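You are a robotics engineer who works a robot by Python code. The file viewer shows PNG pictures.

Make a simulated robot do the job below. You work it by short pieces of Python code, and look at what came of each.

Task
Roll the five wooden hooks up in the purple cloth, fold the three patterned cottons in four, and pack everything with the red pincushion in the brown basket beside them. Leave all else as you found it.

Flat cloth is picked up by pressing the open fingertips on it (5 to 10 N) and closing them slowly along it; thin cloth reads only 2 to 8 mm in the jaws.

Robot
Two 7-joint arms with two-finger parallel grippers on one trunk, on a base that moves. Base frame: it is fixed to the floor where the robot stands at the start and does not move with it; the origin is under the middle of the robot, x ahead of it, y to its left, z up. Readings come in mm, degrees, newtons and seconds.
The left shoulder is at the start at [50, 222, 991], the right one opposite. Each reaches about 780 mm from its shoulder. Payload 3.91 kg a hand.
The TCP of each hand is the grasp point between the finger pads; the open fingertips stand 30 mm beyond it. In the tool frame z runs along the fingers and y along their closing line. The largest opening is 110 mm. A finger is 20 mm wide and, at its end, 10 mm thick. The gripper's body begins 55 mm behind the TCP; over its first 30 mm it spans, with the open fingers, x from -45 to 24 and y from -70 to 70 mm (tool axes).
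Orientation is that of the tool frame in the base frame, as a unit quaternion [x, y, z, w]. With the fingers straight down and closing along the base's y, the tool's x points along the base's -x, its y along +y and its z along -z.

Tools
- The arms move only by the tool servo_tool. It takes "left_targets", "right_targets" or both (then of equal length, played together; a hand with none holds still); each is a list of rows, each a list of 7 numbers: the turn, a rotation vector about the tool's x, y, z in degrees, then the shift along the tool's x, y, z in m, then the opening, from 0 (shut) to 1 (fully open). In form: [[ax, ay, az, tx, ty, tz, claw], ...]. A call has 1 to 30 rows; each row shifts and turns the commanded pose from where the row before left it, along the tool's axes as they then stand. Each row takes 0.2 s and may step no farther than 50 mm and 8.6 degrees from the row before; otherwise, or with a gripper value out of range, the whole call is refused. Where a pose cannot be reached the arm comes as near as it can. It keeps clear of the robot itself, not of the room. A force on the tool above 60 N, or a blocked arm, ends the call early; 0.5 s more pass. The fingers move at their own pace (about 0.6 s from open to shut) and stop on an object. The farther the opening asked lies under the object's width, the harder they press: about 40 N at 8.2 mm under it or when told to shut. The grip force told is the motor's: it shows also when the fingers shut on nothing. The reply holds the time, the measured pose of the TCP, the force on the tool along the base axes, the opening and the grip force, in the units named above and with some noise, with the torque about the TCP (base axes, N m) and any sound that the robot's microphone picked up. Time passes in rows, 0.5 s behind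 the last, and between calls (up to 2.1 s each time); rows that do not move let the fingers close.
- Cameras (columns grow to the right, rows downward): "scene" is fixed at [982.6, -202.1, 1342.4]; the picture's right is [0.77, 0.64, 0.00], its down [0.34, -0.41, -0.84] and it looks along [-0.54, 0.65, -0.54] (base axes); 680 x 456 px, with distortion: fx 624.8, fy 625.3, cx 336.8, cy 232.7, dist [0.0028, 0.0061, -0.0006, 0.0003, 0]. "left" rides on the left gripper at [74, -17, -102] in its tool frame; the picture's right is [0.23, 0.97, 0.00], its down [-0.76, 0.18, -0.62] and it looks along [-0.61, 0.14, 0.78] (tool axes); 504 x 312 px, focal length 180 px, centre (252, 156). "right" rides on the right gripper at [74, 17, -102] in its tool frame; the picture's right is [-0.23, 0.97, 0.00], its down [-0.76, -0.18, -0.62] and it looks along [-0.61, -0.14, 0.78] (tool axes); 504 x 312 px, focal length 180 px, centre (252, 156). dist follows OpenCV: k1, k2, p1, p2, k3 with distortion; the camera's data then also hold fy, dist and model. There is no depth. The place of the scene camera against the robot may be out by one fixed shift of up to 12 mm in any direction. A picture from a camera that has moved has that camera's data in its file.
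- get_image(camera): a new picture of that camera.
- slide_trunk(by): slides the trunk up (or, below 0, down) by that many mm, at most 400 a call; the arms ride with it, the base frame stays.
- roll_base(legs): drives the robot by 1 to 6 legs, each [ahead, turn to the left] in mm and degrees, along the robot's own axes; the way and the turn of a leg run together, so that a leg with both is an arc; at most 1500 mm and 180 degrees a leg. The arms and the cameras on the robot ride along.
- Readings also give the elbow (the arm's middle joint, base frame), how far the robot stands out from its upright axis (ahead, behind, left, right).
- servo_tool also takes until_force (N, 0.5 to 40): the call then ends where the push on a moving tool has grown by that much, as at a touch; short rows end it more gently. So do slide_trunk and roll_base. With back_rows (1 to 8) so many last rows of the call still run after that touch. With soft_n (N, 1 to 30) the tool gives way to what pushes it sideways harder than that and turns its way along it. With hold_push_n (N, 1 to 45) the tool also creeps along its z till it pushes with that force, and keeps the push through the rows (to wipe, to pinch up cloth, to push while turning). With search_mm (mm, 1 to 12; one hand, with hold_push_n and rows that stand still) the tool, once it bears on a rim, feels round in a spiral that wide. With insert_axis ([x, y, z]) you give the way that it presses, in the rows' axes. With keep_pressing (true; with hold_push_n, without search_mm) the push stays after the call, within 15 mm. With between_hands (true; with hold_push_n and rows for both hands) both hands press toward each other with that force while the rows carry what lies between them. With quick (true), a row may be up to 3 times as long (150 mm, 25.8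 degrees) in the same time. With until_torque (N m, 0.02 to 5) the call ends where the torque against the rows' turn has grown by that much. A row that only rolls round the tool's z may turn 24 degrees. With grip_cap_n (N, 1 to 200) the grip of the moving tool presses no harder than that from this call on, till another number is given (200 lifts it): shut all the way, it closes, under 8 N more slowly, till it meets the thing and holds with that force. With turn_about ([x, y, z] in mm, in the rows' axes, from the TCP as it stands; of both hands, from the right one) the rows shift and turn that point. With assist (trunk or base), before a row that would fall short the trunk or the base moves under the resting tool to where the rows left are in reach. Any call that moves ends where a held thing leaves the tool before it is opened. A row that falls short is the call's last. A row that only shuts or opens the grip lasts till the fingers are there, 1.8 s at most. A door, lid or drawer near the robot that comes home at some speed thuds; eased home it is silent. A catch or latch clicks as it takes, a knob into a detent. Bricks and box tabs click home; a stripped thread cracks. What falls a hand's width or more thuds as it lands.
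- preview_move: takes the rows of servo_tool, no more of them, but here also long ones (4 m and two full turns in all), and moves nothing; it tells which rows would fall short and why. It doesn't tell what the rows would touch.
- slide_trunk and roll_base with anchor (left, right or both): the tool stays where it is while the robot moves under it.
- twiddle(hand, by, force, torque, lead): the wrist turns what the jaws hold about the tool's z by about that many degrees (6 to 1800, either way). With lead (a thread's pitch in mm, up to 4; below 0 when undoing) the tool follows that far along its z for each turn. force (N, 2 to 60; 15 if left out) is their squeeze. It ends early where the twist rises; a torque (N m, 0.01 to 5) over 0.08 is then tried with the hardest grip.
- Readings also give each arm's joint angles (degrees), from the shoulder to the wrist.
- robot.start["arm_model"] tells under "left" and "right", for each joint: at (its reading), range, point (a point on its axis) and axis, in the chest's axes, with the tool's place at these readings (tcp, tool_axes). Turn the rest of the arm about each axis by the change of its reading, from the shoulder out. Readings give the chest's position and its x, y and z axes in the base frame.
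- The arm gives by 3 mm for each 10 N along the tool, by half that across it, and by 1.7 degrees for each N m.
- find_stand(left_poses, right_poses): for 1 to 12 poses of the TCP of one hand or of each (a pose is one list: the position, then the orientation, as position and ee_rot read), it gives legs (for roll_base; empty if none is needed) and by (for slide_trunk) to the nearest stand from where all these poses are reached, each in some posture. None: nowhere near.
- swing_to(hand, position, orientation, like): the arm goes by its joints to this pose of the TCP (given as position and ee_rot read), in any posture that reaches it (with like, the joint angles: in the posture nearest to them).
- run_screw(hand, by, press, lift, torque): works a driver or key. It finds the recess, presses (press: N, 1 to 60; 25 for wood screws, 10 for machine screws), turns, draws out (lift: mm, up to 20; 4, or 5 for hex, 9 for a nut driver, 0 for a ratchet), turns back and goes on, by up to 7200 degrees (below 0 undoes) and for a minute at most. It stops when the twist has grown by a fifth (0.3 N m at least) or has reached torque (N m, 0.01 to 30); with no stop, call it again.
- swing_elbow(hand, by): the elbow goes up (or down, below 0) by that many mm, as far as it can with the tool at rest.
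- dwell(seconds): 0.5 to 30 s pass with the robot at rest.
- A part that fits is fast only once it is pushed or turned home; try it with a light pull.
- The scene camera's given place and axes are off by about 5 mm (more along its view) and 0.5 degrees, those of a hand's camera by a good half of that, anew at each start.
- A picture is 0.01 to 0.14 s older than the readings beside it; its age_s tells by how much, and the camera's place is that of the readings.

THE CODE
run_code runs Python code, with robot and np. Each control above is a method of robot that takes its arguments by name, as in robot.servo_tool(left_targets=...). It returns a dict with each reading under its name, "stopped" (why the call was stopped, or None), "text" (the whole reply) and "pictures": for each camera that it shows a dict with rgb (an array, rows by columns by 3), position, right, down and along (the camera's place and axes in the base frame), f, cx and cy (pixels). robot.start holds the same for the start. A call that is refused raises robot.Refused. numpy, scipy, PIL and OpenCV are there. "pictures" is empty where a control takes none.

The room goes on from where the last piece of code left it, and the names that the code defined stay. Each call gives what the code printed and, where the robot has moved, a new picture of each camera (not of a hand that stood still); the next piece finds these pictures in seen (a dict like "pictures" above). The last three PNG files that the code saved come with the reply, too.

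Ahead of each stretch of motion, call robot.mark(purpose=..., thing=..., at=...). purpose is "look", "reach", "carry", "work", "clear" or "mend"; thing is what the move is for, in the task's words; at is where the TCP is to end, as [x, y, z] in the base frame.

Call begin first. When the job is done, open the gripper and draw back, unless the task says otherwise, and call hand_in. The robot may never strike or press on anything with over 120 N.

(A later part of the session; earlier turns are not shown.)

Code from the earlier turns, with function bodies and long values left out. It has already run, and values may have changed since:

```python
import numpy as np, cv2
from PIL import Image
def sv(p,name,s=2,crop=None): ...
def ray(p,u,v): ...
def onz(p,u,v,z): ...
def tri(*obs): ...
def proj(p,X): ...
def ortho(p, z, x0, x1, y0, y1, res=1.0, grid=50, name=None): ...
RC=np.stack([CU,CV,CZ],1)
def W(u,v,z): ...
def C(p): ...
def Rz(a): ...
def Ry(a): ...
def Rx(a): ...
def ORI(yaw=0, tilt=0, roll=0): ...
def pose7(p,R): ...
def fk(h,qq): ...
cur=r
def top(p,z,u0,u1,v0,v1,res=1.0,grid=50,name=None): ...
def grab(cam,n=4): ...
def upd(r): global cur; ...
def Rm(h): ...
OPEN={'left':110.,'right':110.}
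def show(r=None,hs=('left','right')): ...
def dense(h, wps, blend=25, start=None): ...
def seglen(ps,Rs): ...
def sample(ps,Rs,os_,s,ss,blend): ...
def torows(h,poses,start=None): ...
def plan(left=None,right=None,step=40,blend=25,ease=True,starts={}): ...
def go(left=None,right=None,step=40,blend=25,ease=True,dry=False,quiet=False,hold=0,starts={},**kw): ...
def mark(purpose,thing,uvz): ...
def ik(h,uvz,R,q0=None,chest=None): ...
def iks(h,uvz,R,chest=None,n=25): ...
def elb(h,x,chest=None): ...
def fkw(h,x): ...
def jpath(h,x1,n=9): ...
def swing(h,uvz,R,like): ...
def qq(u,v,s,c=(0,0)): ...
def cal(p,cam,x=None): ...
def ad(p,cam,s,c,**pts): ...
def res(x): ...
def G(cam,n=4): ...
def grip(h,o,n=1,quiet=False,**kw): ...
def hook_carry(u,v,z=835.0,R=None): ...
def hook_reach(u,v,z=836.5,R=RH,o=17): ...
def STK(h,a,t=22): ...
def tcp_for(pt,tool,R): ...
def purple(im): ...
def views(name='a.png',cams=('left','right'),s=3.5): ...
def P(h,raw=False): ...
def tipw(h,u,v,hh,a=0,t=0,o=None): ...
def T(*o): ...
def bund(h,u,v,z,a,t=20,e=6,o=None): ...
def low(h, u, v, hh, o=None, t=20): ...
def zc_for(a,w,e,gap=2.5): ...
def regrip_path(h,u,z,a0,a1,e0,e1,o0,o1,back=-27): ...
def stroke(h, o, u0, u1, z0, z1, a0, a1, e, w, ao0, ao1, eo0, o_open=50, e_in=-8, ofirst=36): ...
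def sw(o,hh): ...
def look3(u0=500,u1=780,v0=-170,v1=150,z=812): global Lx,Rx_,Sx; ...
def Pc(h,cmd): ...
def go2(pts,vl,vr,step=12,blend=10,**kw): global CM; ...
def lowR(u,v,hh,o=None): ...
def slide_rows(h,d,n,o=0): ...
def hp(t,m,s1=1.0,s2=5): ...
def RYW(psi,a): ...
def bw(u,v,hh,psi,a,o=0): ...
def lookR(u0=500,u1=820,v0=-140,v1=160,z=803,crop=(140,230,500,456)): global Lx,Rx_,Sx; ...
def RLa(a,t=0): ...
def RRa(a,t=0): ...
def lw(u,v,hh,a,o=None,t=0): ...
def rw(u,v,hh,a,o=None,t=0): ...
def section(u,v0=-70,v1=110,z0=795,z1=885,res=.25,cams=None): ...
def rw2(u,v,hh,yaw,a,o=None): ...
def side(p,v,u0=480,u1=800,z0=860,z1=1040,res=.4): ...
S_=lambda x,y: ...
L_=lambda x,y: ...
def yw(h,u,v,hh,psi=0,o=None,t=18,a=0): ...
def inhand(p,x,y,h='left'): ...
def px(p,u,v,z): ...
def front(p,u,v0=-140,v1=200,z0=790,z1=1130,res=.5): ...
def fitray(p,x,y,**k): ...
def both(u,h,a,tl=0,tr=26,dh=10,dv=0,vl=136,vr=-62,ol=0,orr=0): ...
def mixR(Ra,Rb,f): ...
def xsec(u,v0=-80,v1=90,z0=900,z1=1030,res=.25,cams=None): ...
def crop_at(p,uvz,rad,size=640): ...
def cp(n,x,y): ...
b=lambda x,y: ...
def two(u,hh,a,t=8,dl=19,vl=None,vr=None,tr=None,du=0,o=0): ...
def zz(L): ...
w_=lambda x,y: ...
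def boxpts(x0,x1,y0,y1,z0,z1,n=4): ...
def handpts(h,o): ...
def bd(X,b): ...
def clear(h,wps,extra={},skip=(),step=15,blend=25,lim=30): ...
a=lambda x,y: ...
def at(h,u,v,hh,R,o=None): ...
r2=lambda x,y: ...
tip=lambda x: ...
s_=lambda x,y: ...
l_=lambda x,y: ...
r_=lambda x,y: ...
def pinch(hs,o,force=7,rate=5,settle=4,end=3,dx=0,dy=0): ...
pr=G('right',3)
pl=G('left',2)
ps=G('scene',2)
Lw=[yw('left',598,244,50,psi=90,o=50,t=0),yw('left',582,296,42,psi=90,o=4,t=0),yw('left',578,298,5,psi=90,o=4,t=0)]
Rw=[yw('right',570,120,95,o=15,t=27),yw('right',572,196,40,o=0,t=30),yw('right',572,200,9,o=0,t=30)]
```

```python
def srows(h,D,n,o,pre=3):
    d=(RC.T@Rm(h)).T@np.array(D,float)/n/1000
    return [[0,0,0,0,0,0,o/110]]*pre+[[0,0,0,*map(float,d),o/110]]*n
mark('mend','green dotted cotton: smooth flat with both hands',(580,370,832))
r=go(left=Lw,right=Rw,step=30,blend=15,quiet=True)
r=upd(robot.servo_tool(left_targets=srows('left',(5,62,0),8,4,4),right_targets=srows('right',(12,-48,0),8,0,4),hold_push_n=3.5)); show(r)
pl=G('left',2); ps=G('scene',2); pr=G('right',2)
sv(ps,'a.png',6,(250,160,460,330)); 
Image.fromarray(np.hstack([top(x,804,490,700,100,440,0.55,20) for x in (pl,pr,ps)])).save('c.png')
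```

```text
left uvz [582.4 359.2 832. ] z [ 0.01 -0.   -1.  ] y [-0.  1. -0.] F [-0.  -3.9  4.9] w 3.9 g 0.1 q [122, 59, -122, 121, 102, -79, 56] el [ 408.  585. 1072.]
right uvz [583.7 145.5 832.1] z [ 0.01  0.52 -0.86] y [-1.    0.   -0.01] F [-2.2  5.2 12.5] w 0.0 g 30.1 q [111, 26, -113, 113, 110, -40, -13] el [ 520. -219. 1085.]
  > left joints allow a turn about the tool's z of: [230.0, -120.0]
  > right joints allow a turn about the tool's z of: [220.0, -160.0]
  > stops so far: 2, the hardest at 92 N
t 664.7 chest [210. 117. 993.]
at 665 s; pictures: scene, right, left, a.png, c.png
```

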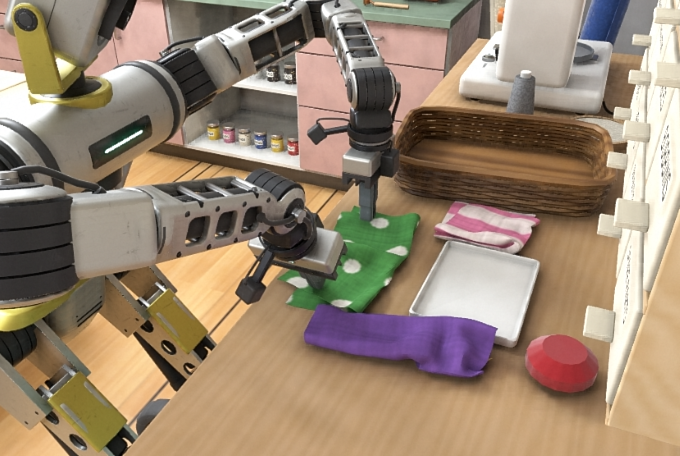

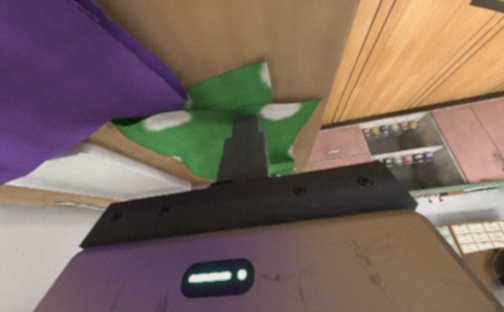

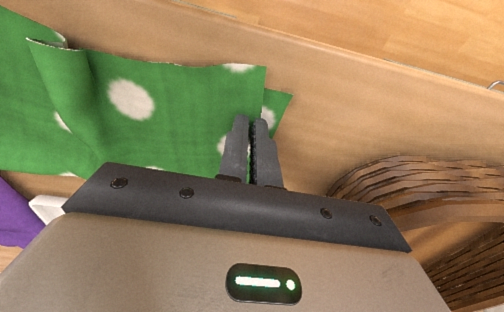

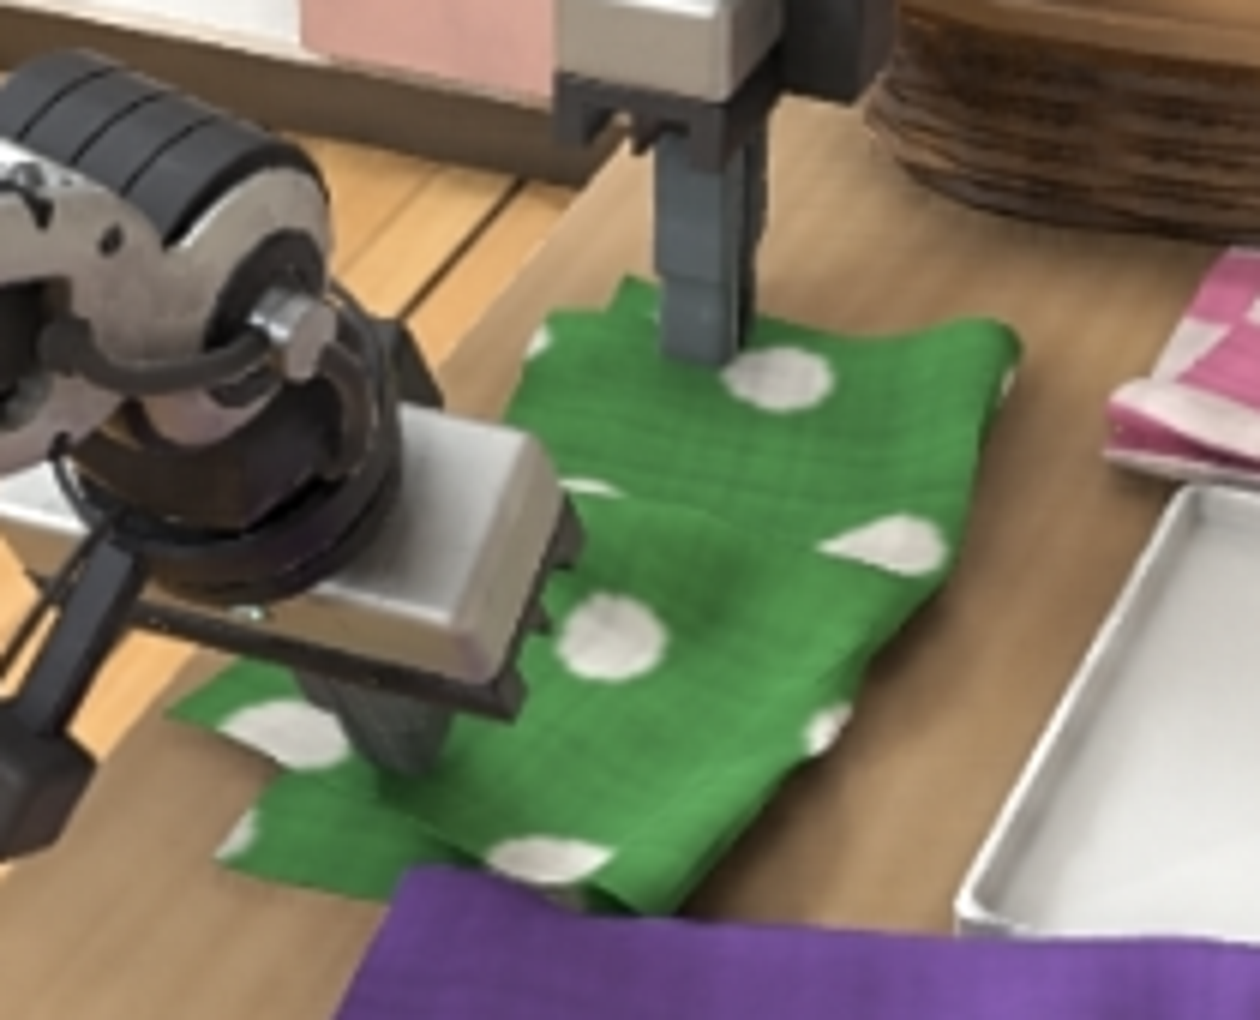

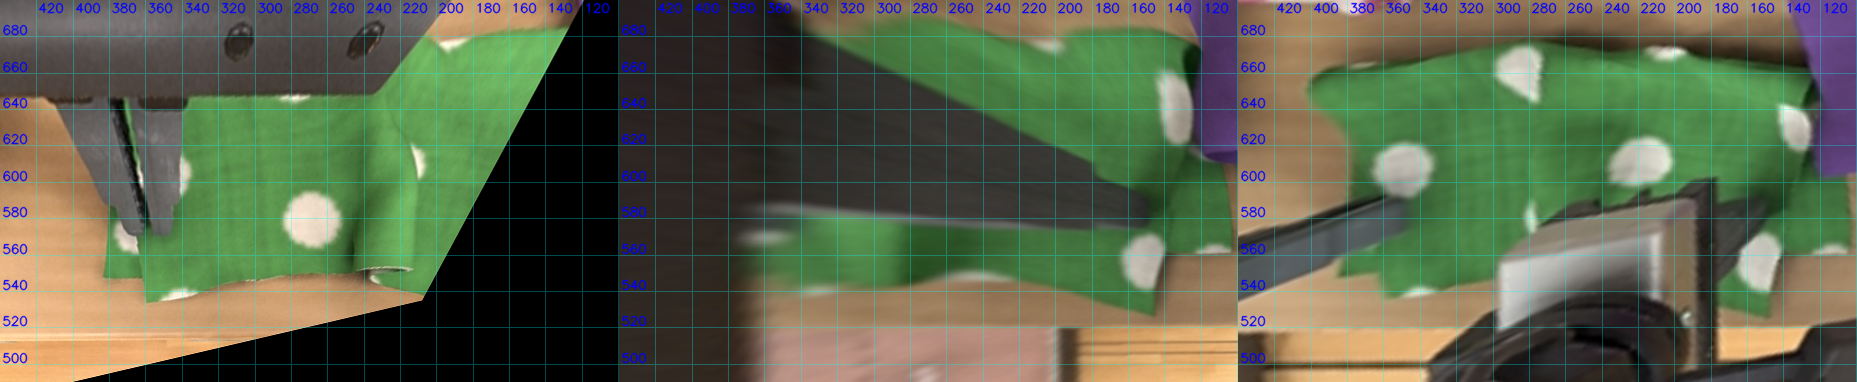

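```python
Lw=[yw('left',580,357,16,psi=90,o=4,t=-3),yw('left',536,348,16,psi=90,o=4,t=-12),yw('left',532.5,346,5,psi=90,o=4,t=-12)]
Rw=[yw('right',581,162,22,o=0,t=28),yw('right',543,172,20,o=0,t=22),yw('right',540,174,7,o=0,t=22)]
go(left=Lw,right=Rw,step=22,blend=8,dry=True)
mark('mend','green dotted cotton: draw the pleat out of the top layer',(536,372,832))
r=go(left=Lw,right=Rw,step=22,blend=8,quiet=True)
r=upd(robot.servo_tool(left_targets=srows('left',(2,25,0),5,4,3),right_targets=srows('right',(8,-42,0),5,0,3),hold_push_n=3)); show(r)
pl=G('left',2); ps=G('scene',2); pr=G('right',2)
sv(ps,'a.png',6,(250,160,460,330)); 
Image.fromarray(np.hstack([top(x,804,490,700,80,440,0.58,20) for x in (pl,pr,ps)])).save('c.png')
```

```text
5 rows: every row is in reach
left uvz [540.2 371.5 832.8] z [-0.2   0.   -0.98] y [0.01 1.   0.  ] F [-2.  -0.8  5.2] w 4.2 g 0.4 q [121, 62, -121, 122, 110, -87, 54] el [ 401.  593. 1065.]
right uvz [548.  120.7 832.5] z [-0.    0.37 -0.93] y [-1.  0.  0.] F [-0.8  3.7 11.5] w 0.0 g 30.5 q [118, 25, -115, 120, 109, -46, -5] el [ 510. -216. 1114.]
  > left joints allow a turn about the tool's z of: [230.0, -120.0]
  > right joints allow a turn about the tool's z of: [220.0, -170.0]
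  > stops so far: 2, the hardest at 92 N
t 668.5 chest [210. 117. 993.]
at 669 s; pictures: scene, right, left, a.png, c.png
```

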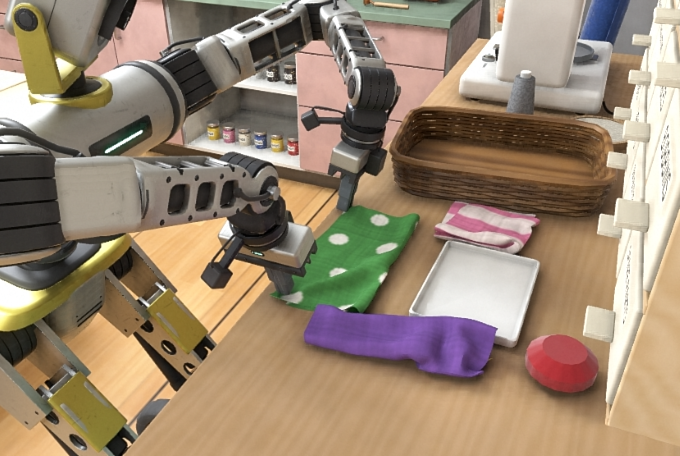

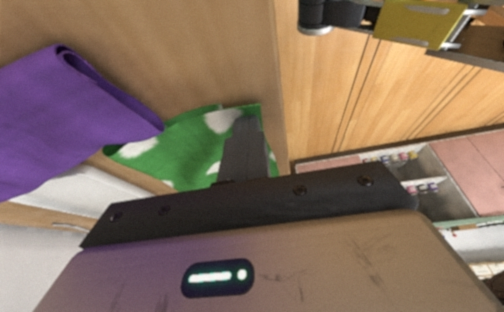

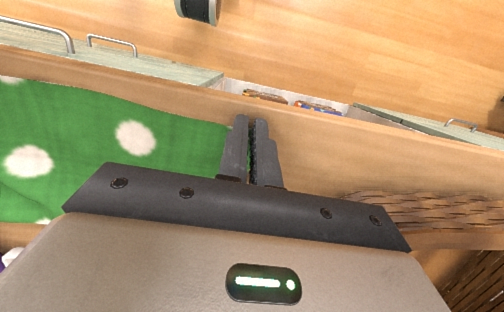

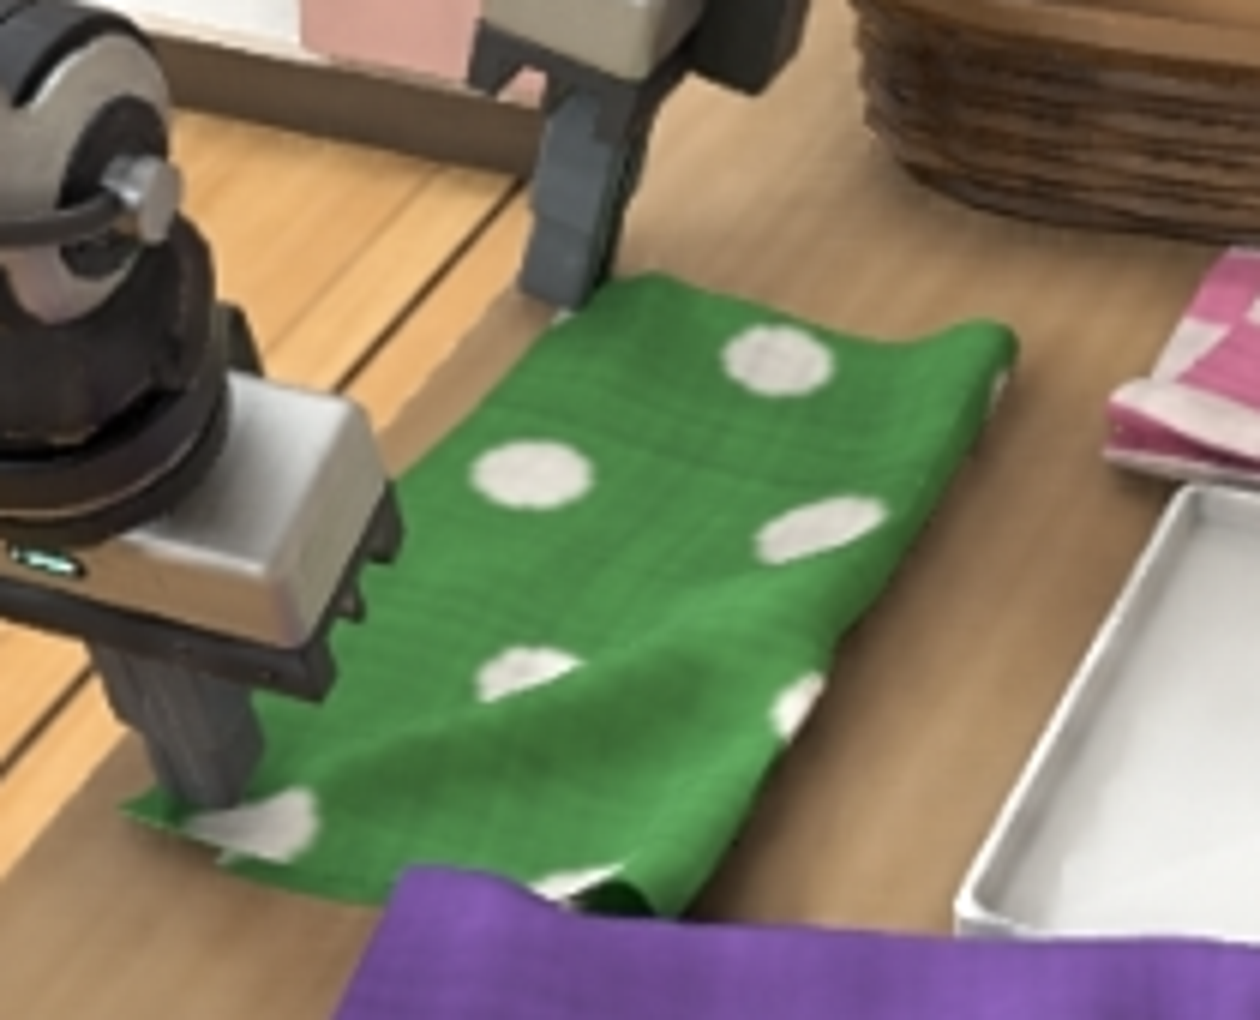

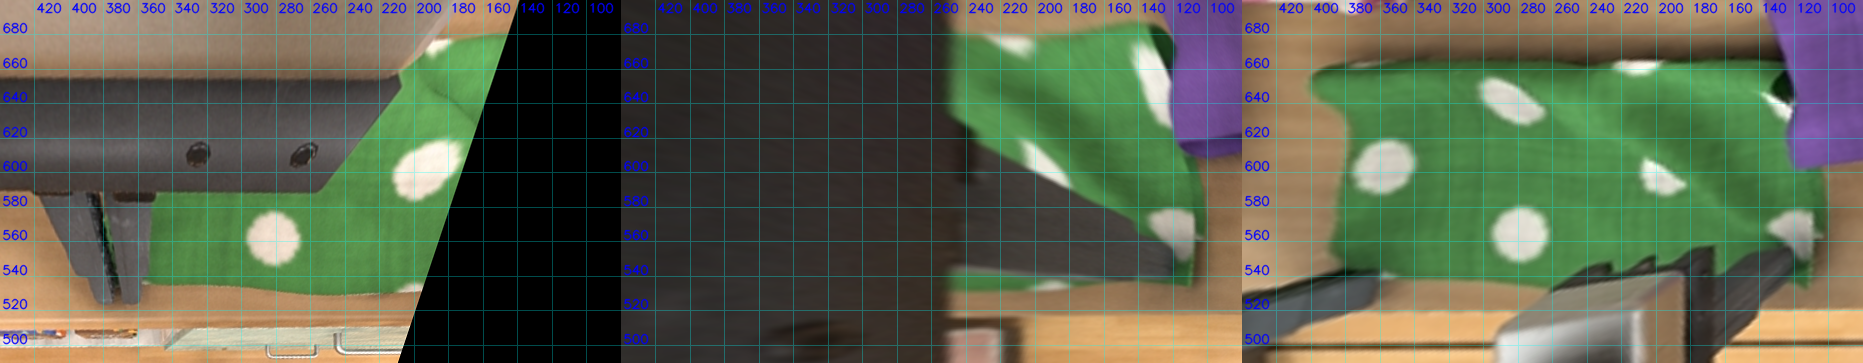

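```python
Rw=[yw('right',548,135,15,o=0,t=20,a=-6),yw('right',547,137,9,o=0,t=18,a=-15)]
go(right=Rw,step=10,blend=3,dry=True)
mark('mend','green dotted cotton: even up the open edge',(566,130,835))
r=go(right=Rw,step=10,blend=3,quiet=True)
r=upd(robot.servo_tool(left_targets=srows('left',(9,0,0),4,4,2),right_targets=srows('right',(21,0,0),4,0,2),hold_push_n=2.5)); show(r)
Lw=[yw('left',545,368,30,psi=90,o=20,t=-8),yw('left',604,250,45,psi=90,o=60,t=0)]
Rw=[yw('right',560,130,40,o=0,t=20,a=-10),yw('right',570,30,135,psi=0,o=36,t=24)]
mark('reach','green dotted cotton: middle of the half fold',(604,246,835))
r=go(left=Lw,right=Rw,step=35,blend=20)
pl=G('left',2); ps=G('scene',2); pr=G('right',2)
sv(ps,'a.png',6,(250,160,460,330)); 
Image.fromarray(np.hstack([top(x,804,490,700,80,440,0.58,20) for x in (pl,pr,ps)])).save('c.png')
```

```text
10 rows: every row is in reach
left uvz [549.5 371.6 832.8] z [-0.21  0.   -0.98] y [0.01 1.   0.  ] F [-2.7  0.9  4.9] w 3.9 g 0.0 q [120, 61, -121, 119, 110, -87, 53] el [ 406.  589. 1066.]
right uvz [561.1 124.5 833.8] z [ 0.23  0.3  -0.92] y [-0.97 -0.01 -0.25] F [-0.9 -0.6  1.1] w 0.0 g 30.1 q [125, 18, -120, 124, 91, -43, 11] el [ 501. -184. 1151.]
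  > left joints allow a turn about the tool's z of: [220.0, -120.0]
  > right joints allow a turn about the tool's z of: [160.0, -180.0]
  > stops so far: 2, the hardest at 92 N
t 672.5 chest [211. 117. 993.]
left uvz [604.4 250.  876.1] z [-0.  0. -1.] y [-0.  1.  0.] F [-0.6 -0.1  1.1] w 59.9 g 0.0 q [121, 38, -113, 112, 112, -79, 68] el [ 478.  505. 1113.]
right uvz [568.1  18.6 964.1] z [ 0.01  0.41 -0.91] y [-1.    0.   -0.01] F [ 0.   0.4 -1. ] w 36.4 g 0.0 q [129, 48, -106, 117, 129, -69, -26] el [ 430. -313. 1124.]
  > left joints allow a turn about the tool's z of: [240.0, -120.0]
  > right joints allow a turn about the tool's z of: [230.0, -150.0]
  > stops so far: 2, the hardest at 92 N
t 674.4 chest [211. 117. 994.]
at 674 s; pictures: scene, right, left, a.png, c.png
```

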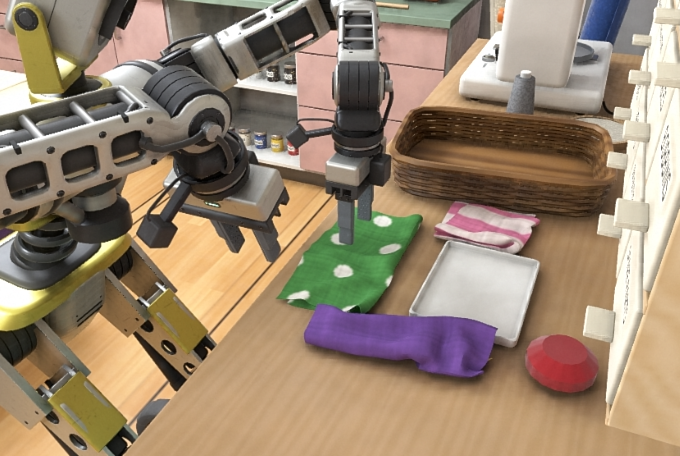

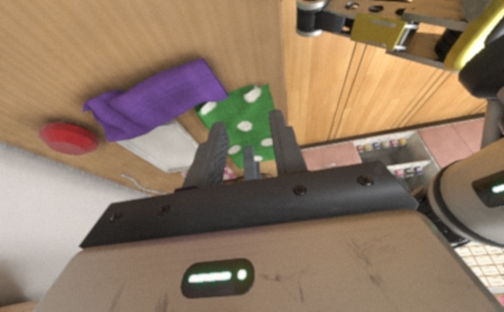

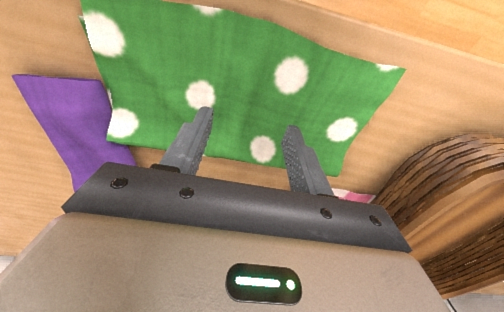

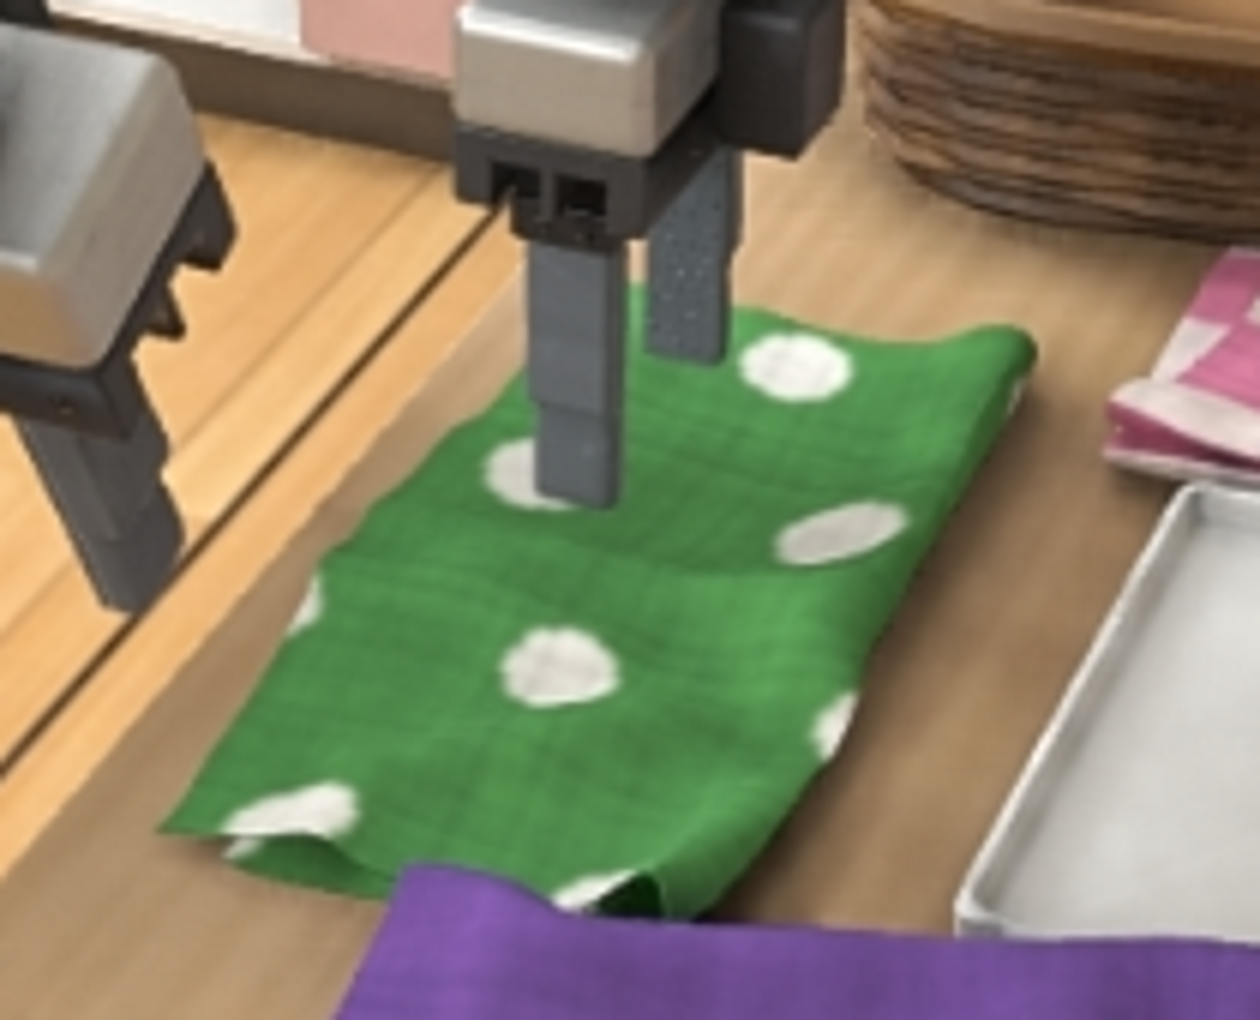

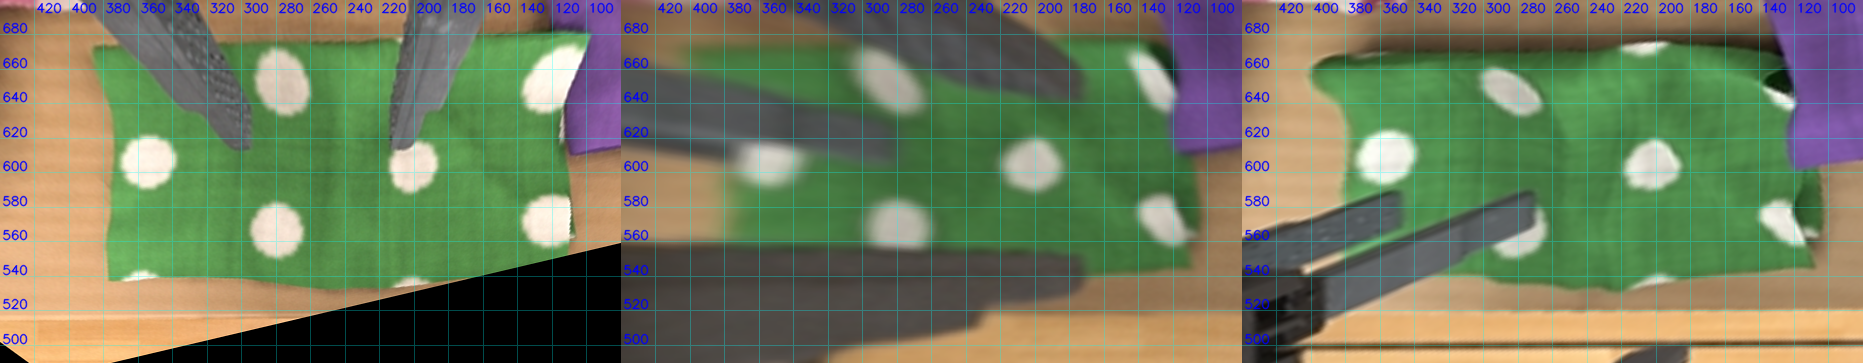

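```python
Lw=[yw('left',616,244,30,psi=90,o=62,t=24),yw('left',620,243,11,psi=90,o=62,t=40)]
go(left=Lw,step=22,blend=8,dry=True)
mark('work','green dotted cotton: pinch the second crease',Lw[-1][0])
r=go(left=Lw,step=22,blend=8)
def closing(h,o0,o1,force,rate=4.5,pre=4):
    n=int(np.ceil((o0-o1)/rate))
    rows=[[0,0,0,0,0,0,o0/110]]*pre+[[0,0,0,(0.00015 if i%2 else -0.00015),0,0,float(x)/110] for i,x in enumerate(np.linspace(o0,o1,n+1)[1:])]
    r=upd(robot.servo_tool(**{h+'_targets':rows},hold_push_n=force)); OPEN[h]=o1; show(r,(h,)); return r
r=closing('left',62,24,7,pre=5)
pl=G('left',3); ps=G('scene',2)
sv(ps,'a.png',6,(250,160,460,330)); sv(pl,'b.png',5,(120,0,400,190))
```

```text
12 rows: every row is in reach
left uvz [600.2 243.2 834.9] z [ 0.64 -0.01 -0.77] y [ 0.  1. -0.] F [ 0.  -1.4  0.4] w 59.9 g 0.0 q [121, 36, -123, 140, 54, -72, 112] el [ 482.  502. 1110.]
  > left joints allow a turn about the tool's z of: [300.0, -100.0]
  > stops so far: 2, the hardest at 92 N
t 677.3 chest [211. 117. 992.]
left uvz [607.9 242.5 830.5] z [ 0.65 -0.   -0.76] y [ 0.  1. -0.] F [ 0.2 -2.   9. ] w 23.5 g 1.5 q [119, 36, -124, 139, 52, -72, 111] el [ 484.  501. 1105.]
  > left joints allow a turn about the tool's z of: [300.0, -110.0]
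  > stops so far: 2, the hardest at 92 N
t 680.4 chest [210. 116. 992.]
at 680 s; pictures: scene, left, a.png, b.png
```

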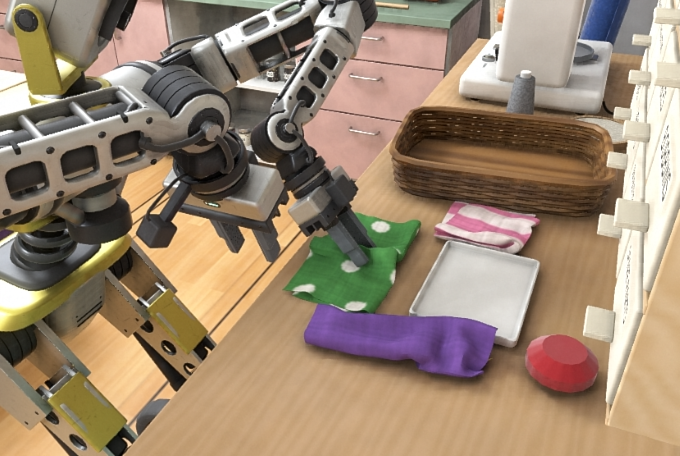

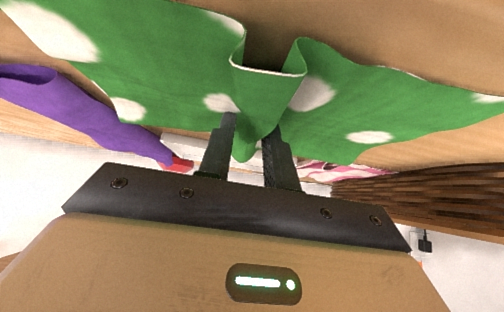

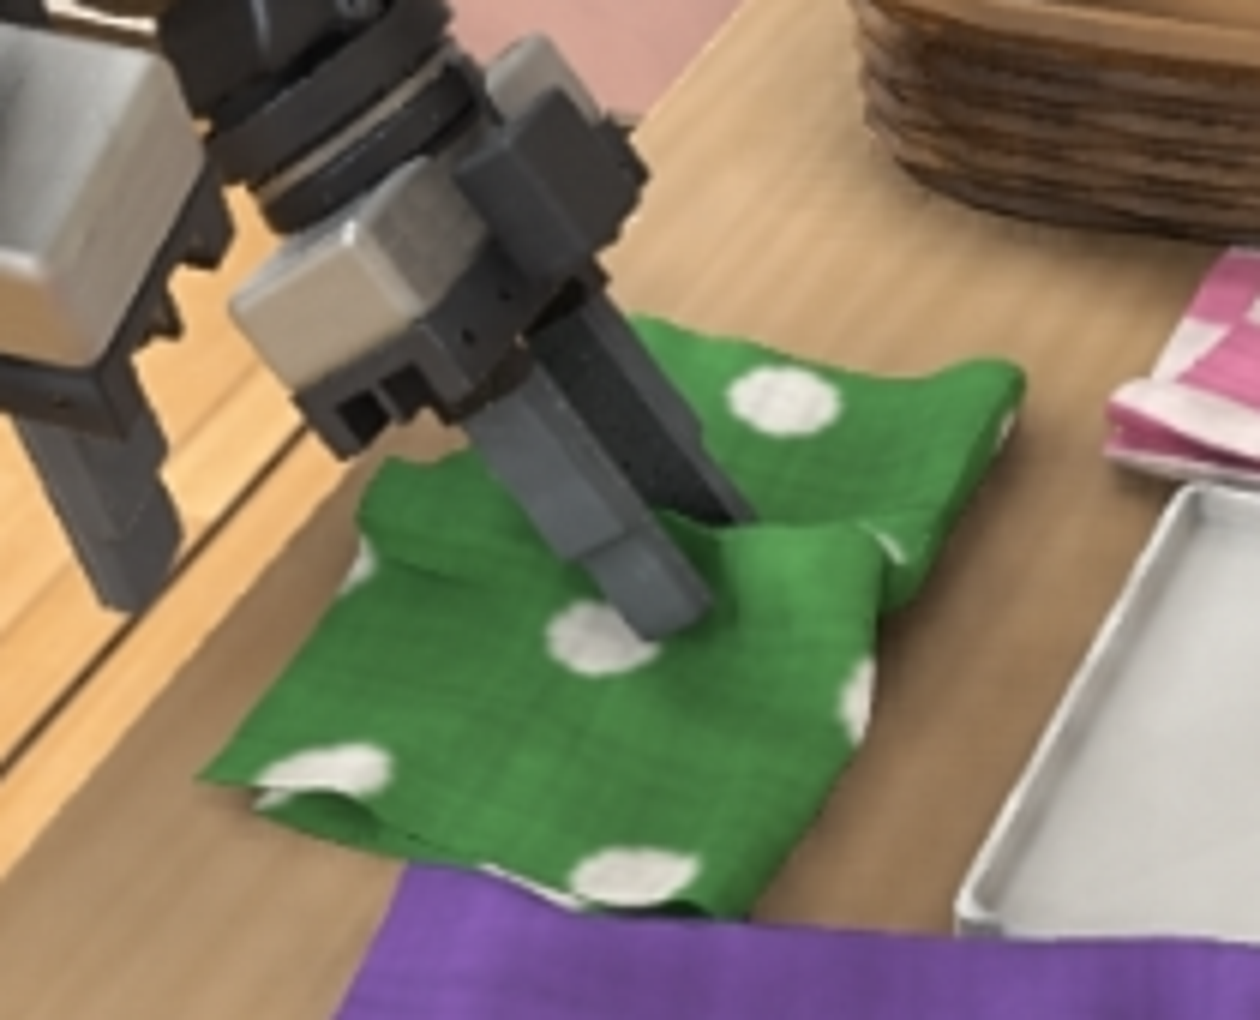

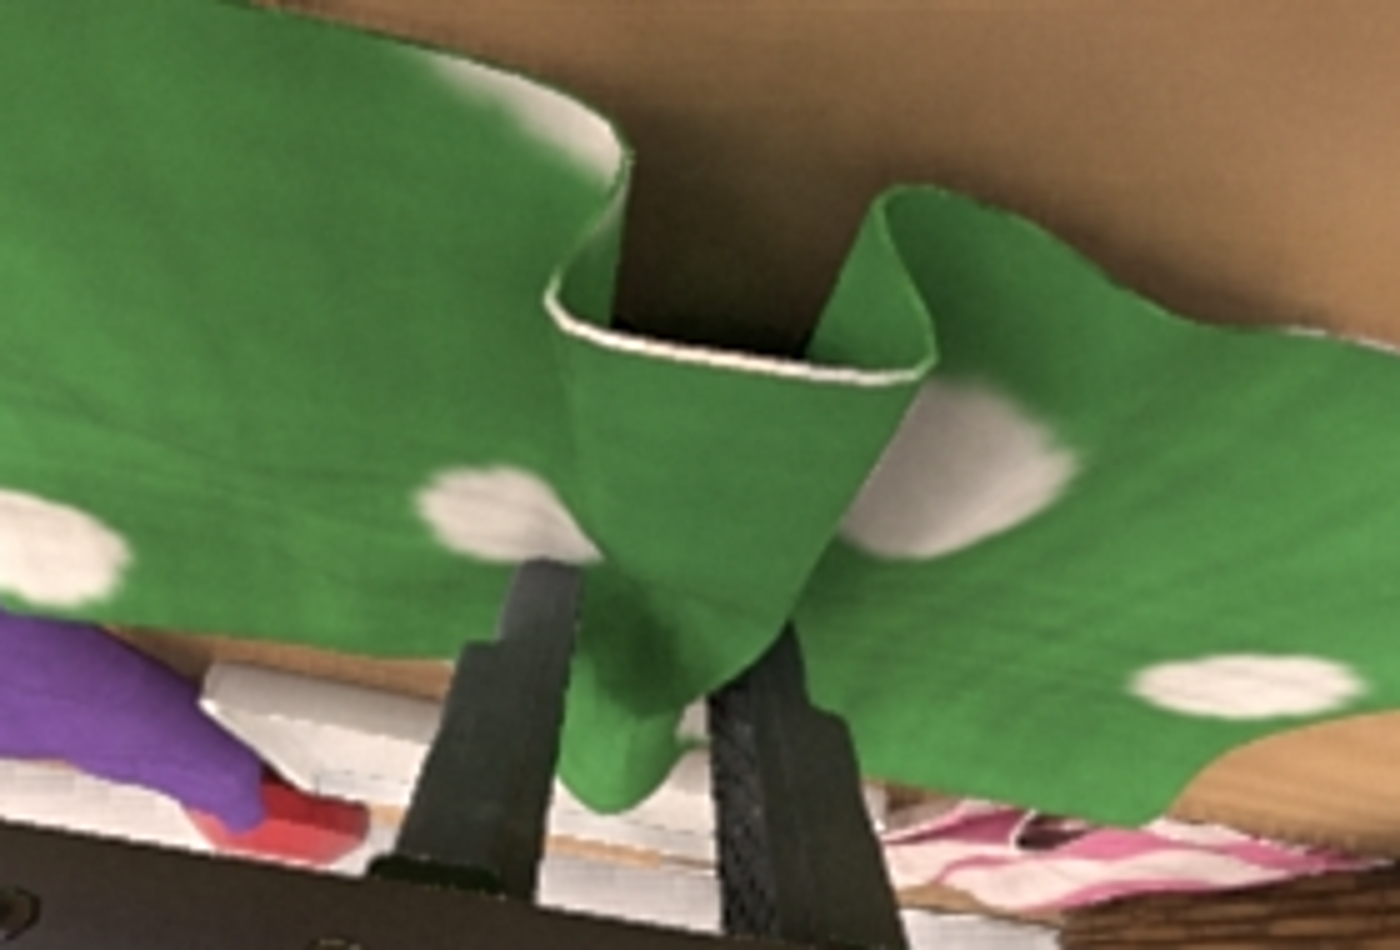

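```python
a=lambda x,y:(pl,)+qq(x,y,5,(120,0))
print([fitray(*a(x,y),z=801.5) for x,y in [(700,338),(620,322),(800,352),(630,150),(890,188)]])
im=np.clip((pl['rgb'].astype(float)/255)**0.5*255,0,255); sv(im,'b.png',12,(220,20,320,90))
```

```text
[array([561.2, 236.1, 801.5]), array([561.7, 228.4, 801.5]), array([559.6, 245.6, 801.5]), array([543.2, 226.8, 801.5]), array([540.3, 246.3, 801.5])]
at 680 s; pictures: b.png
```

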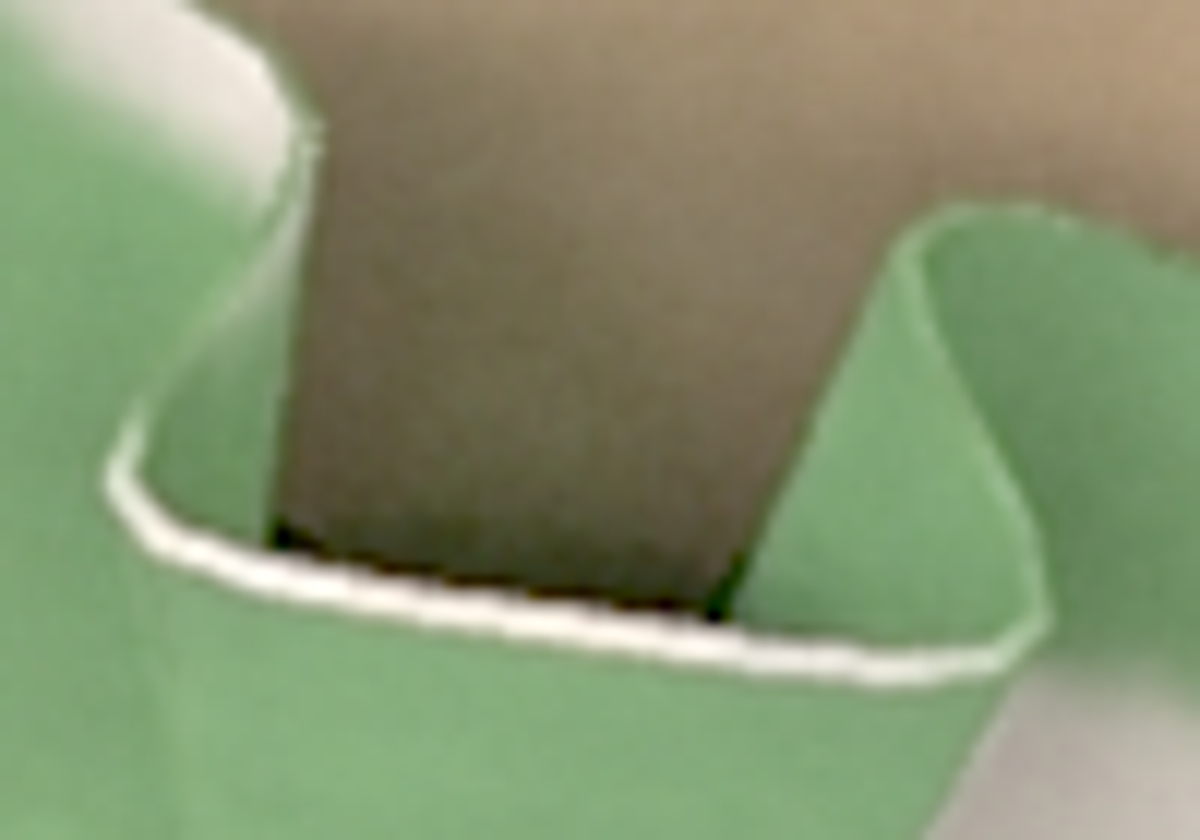

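```python
r=upd(robot.servo_tool(left_targets=[[0,0,0,0,0,0,0]]*2,hold_push_n=7)); OPEN['left']=0; show(r,('left',))
mark('work','green dotted cotton: second fold',(608,243,880))
r=go(left=[yw('left',627,243,42,psi=90,o=0,t=40)],step=20)
pl=G('left',3); ps=G('scene',2)
sv(ps,'a.png',6,(250,160,460,330)); sv(pl,'b.png',3,(0,0,504,200))
```

```text
left uvz [608.  242.4 830.3] z [ 0.65 -0.   -0.76] y [0.01 1.   0.  ] F [ 0.8 -2.   8.8] w 2.2 g 40.1 q [119, 36, -124, 139, 52, -72, 111] el [ 485.  501. 1105.]
  > left joints allow a turn about the tool's z of: [300.0, -110.0]
  > stops so far: 2, the hardest at 92 N
t 681.6 chest [211. 116. 992.]
left uvz [606.5 244.  863.8] z [ 0.64  0.   -0.77] y [-0.01  1.   -0.  ] F [ 1.2 -1.3 -1.3] w 2.2 g 40.4 q [124, 38, -120, 139, 62, -72, 106] el [ 469.  510. 1122.]
  > left joints allow a turn about the tool's z of: [290.0, -70.0]
  > stops so far: 2, the hardest at 92 N
t 682.7 chest [211. 117. 992.]
at 683 s; pictures: scene, left, a.png, b.png
```

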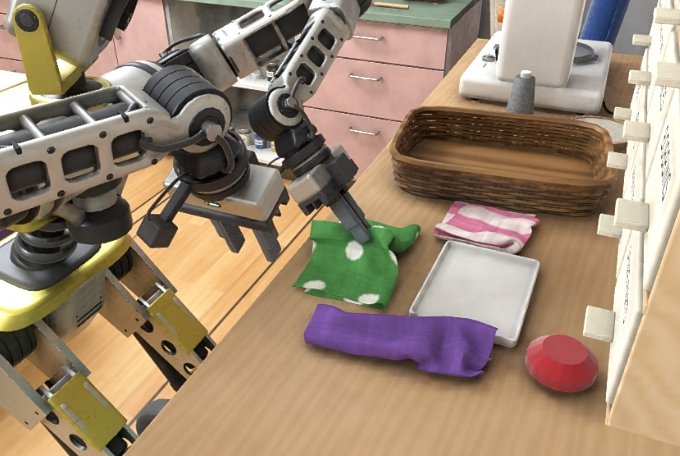

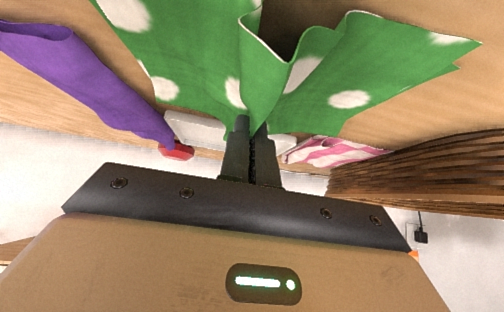

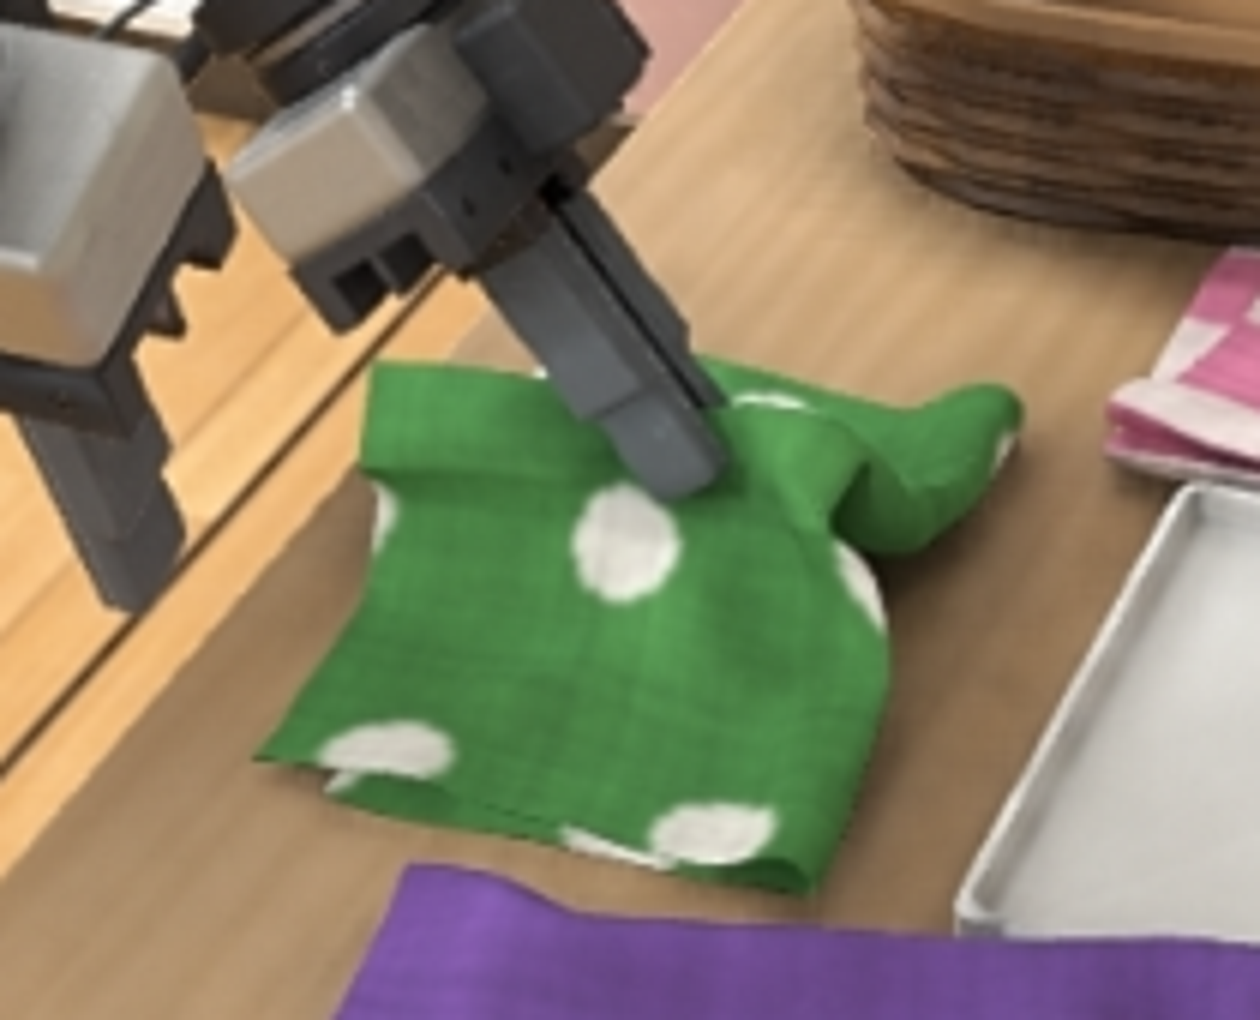

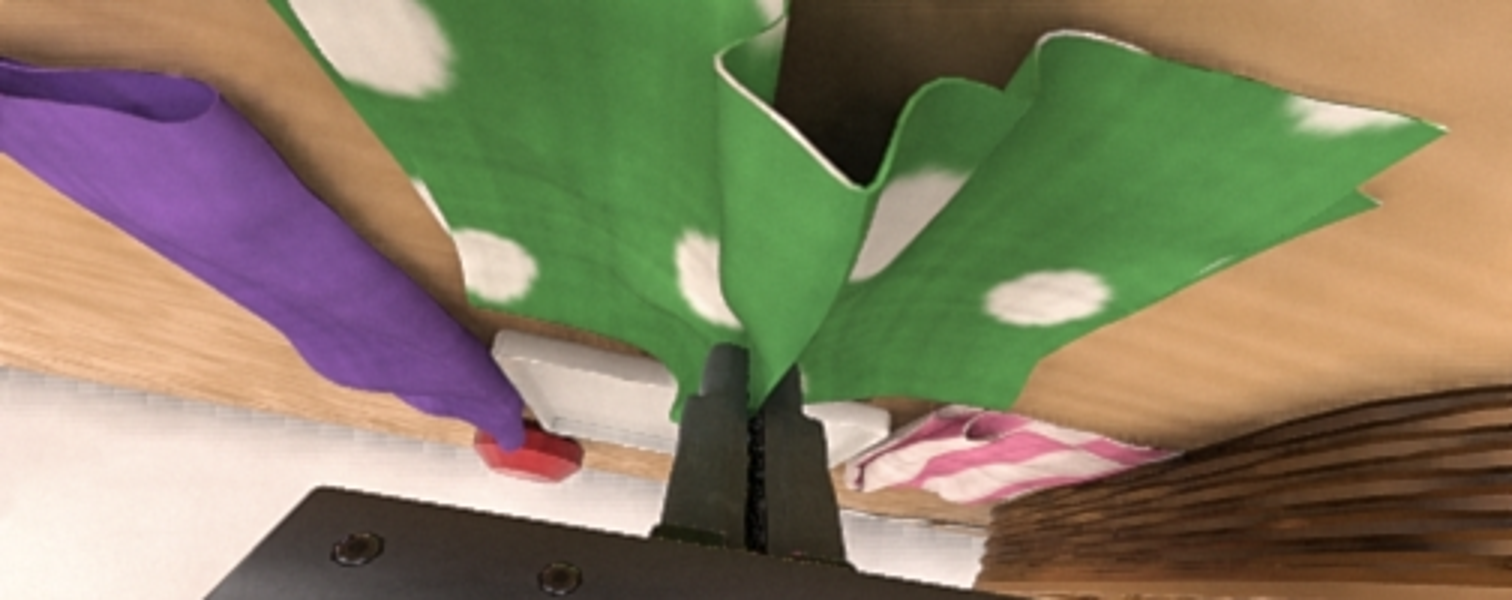

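```python
r=go(left=[yw('left',626,243,85,psi=88,o=0,t=40)],step=22)
pl=G('left',2); ps=G('scene',2)
sv(ps,'a.png',6,(250,140,460,330)); sv(pl,'b.png',3,(0,0,504,200))
```

```text
left uvz [606.8 243.1 909. ] z [ 0.64 -0.02 -0.77] y [0.03 1.   0.  ] F [ 0.4 -0.8 -1.8] w 2.2 g 39.9 q [131, 41, -116, 138, 72, -72, 98] el [ 446.  519. 1143.]
  > left joints allow a turn about the tool's z of: [280.0, -80.0]
  > stops so far: 2, the hardest at 92 N
t 683.9 chest [211. 117. 993.]
at 684 s; pictures: scene, left, a.png, b.png
```

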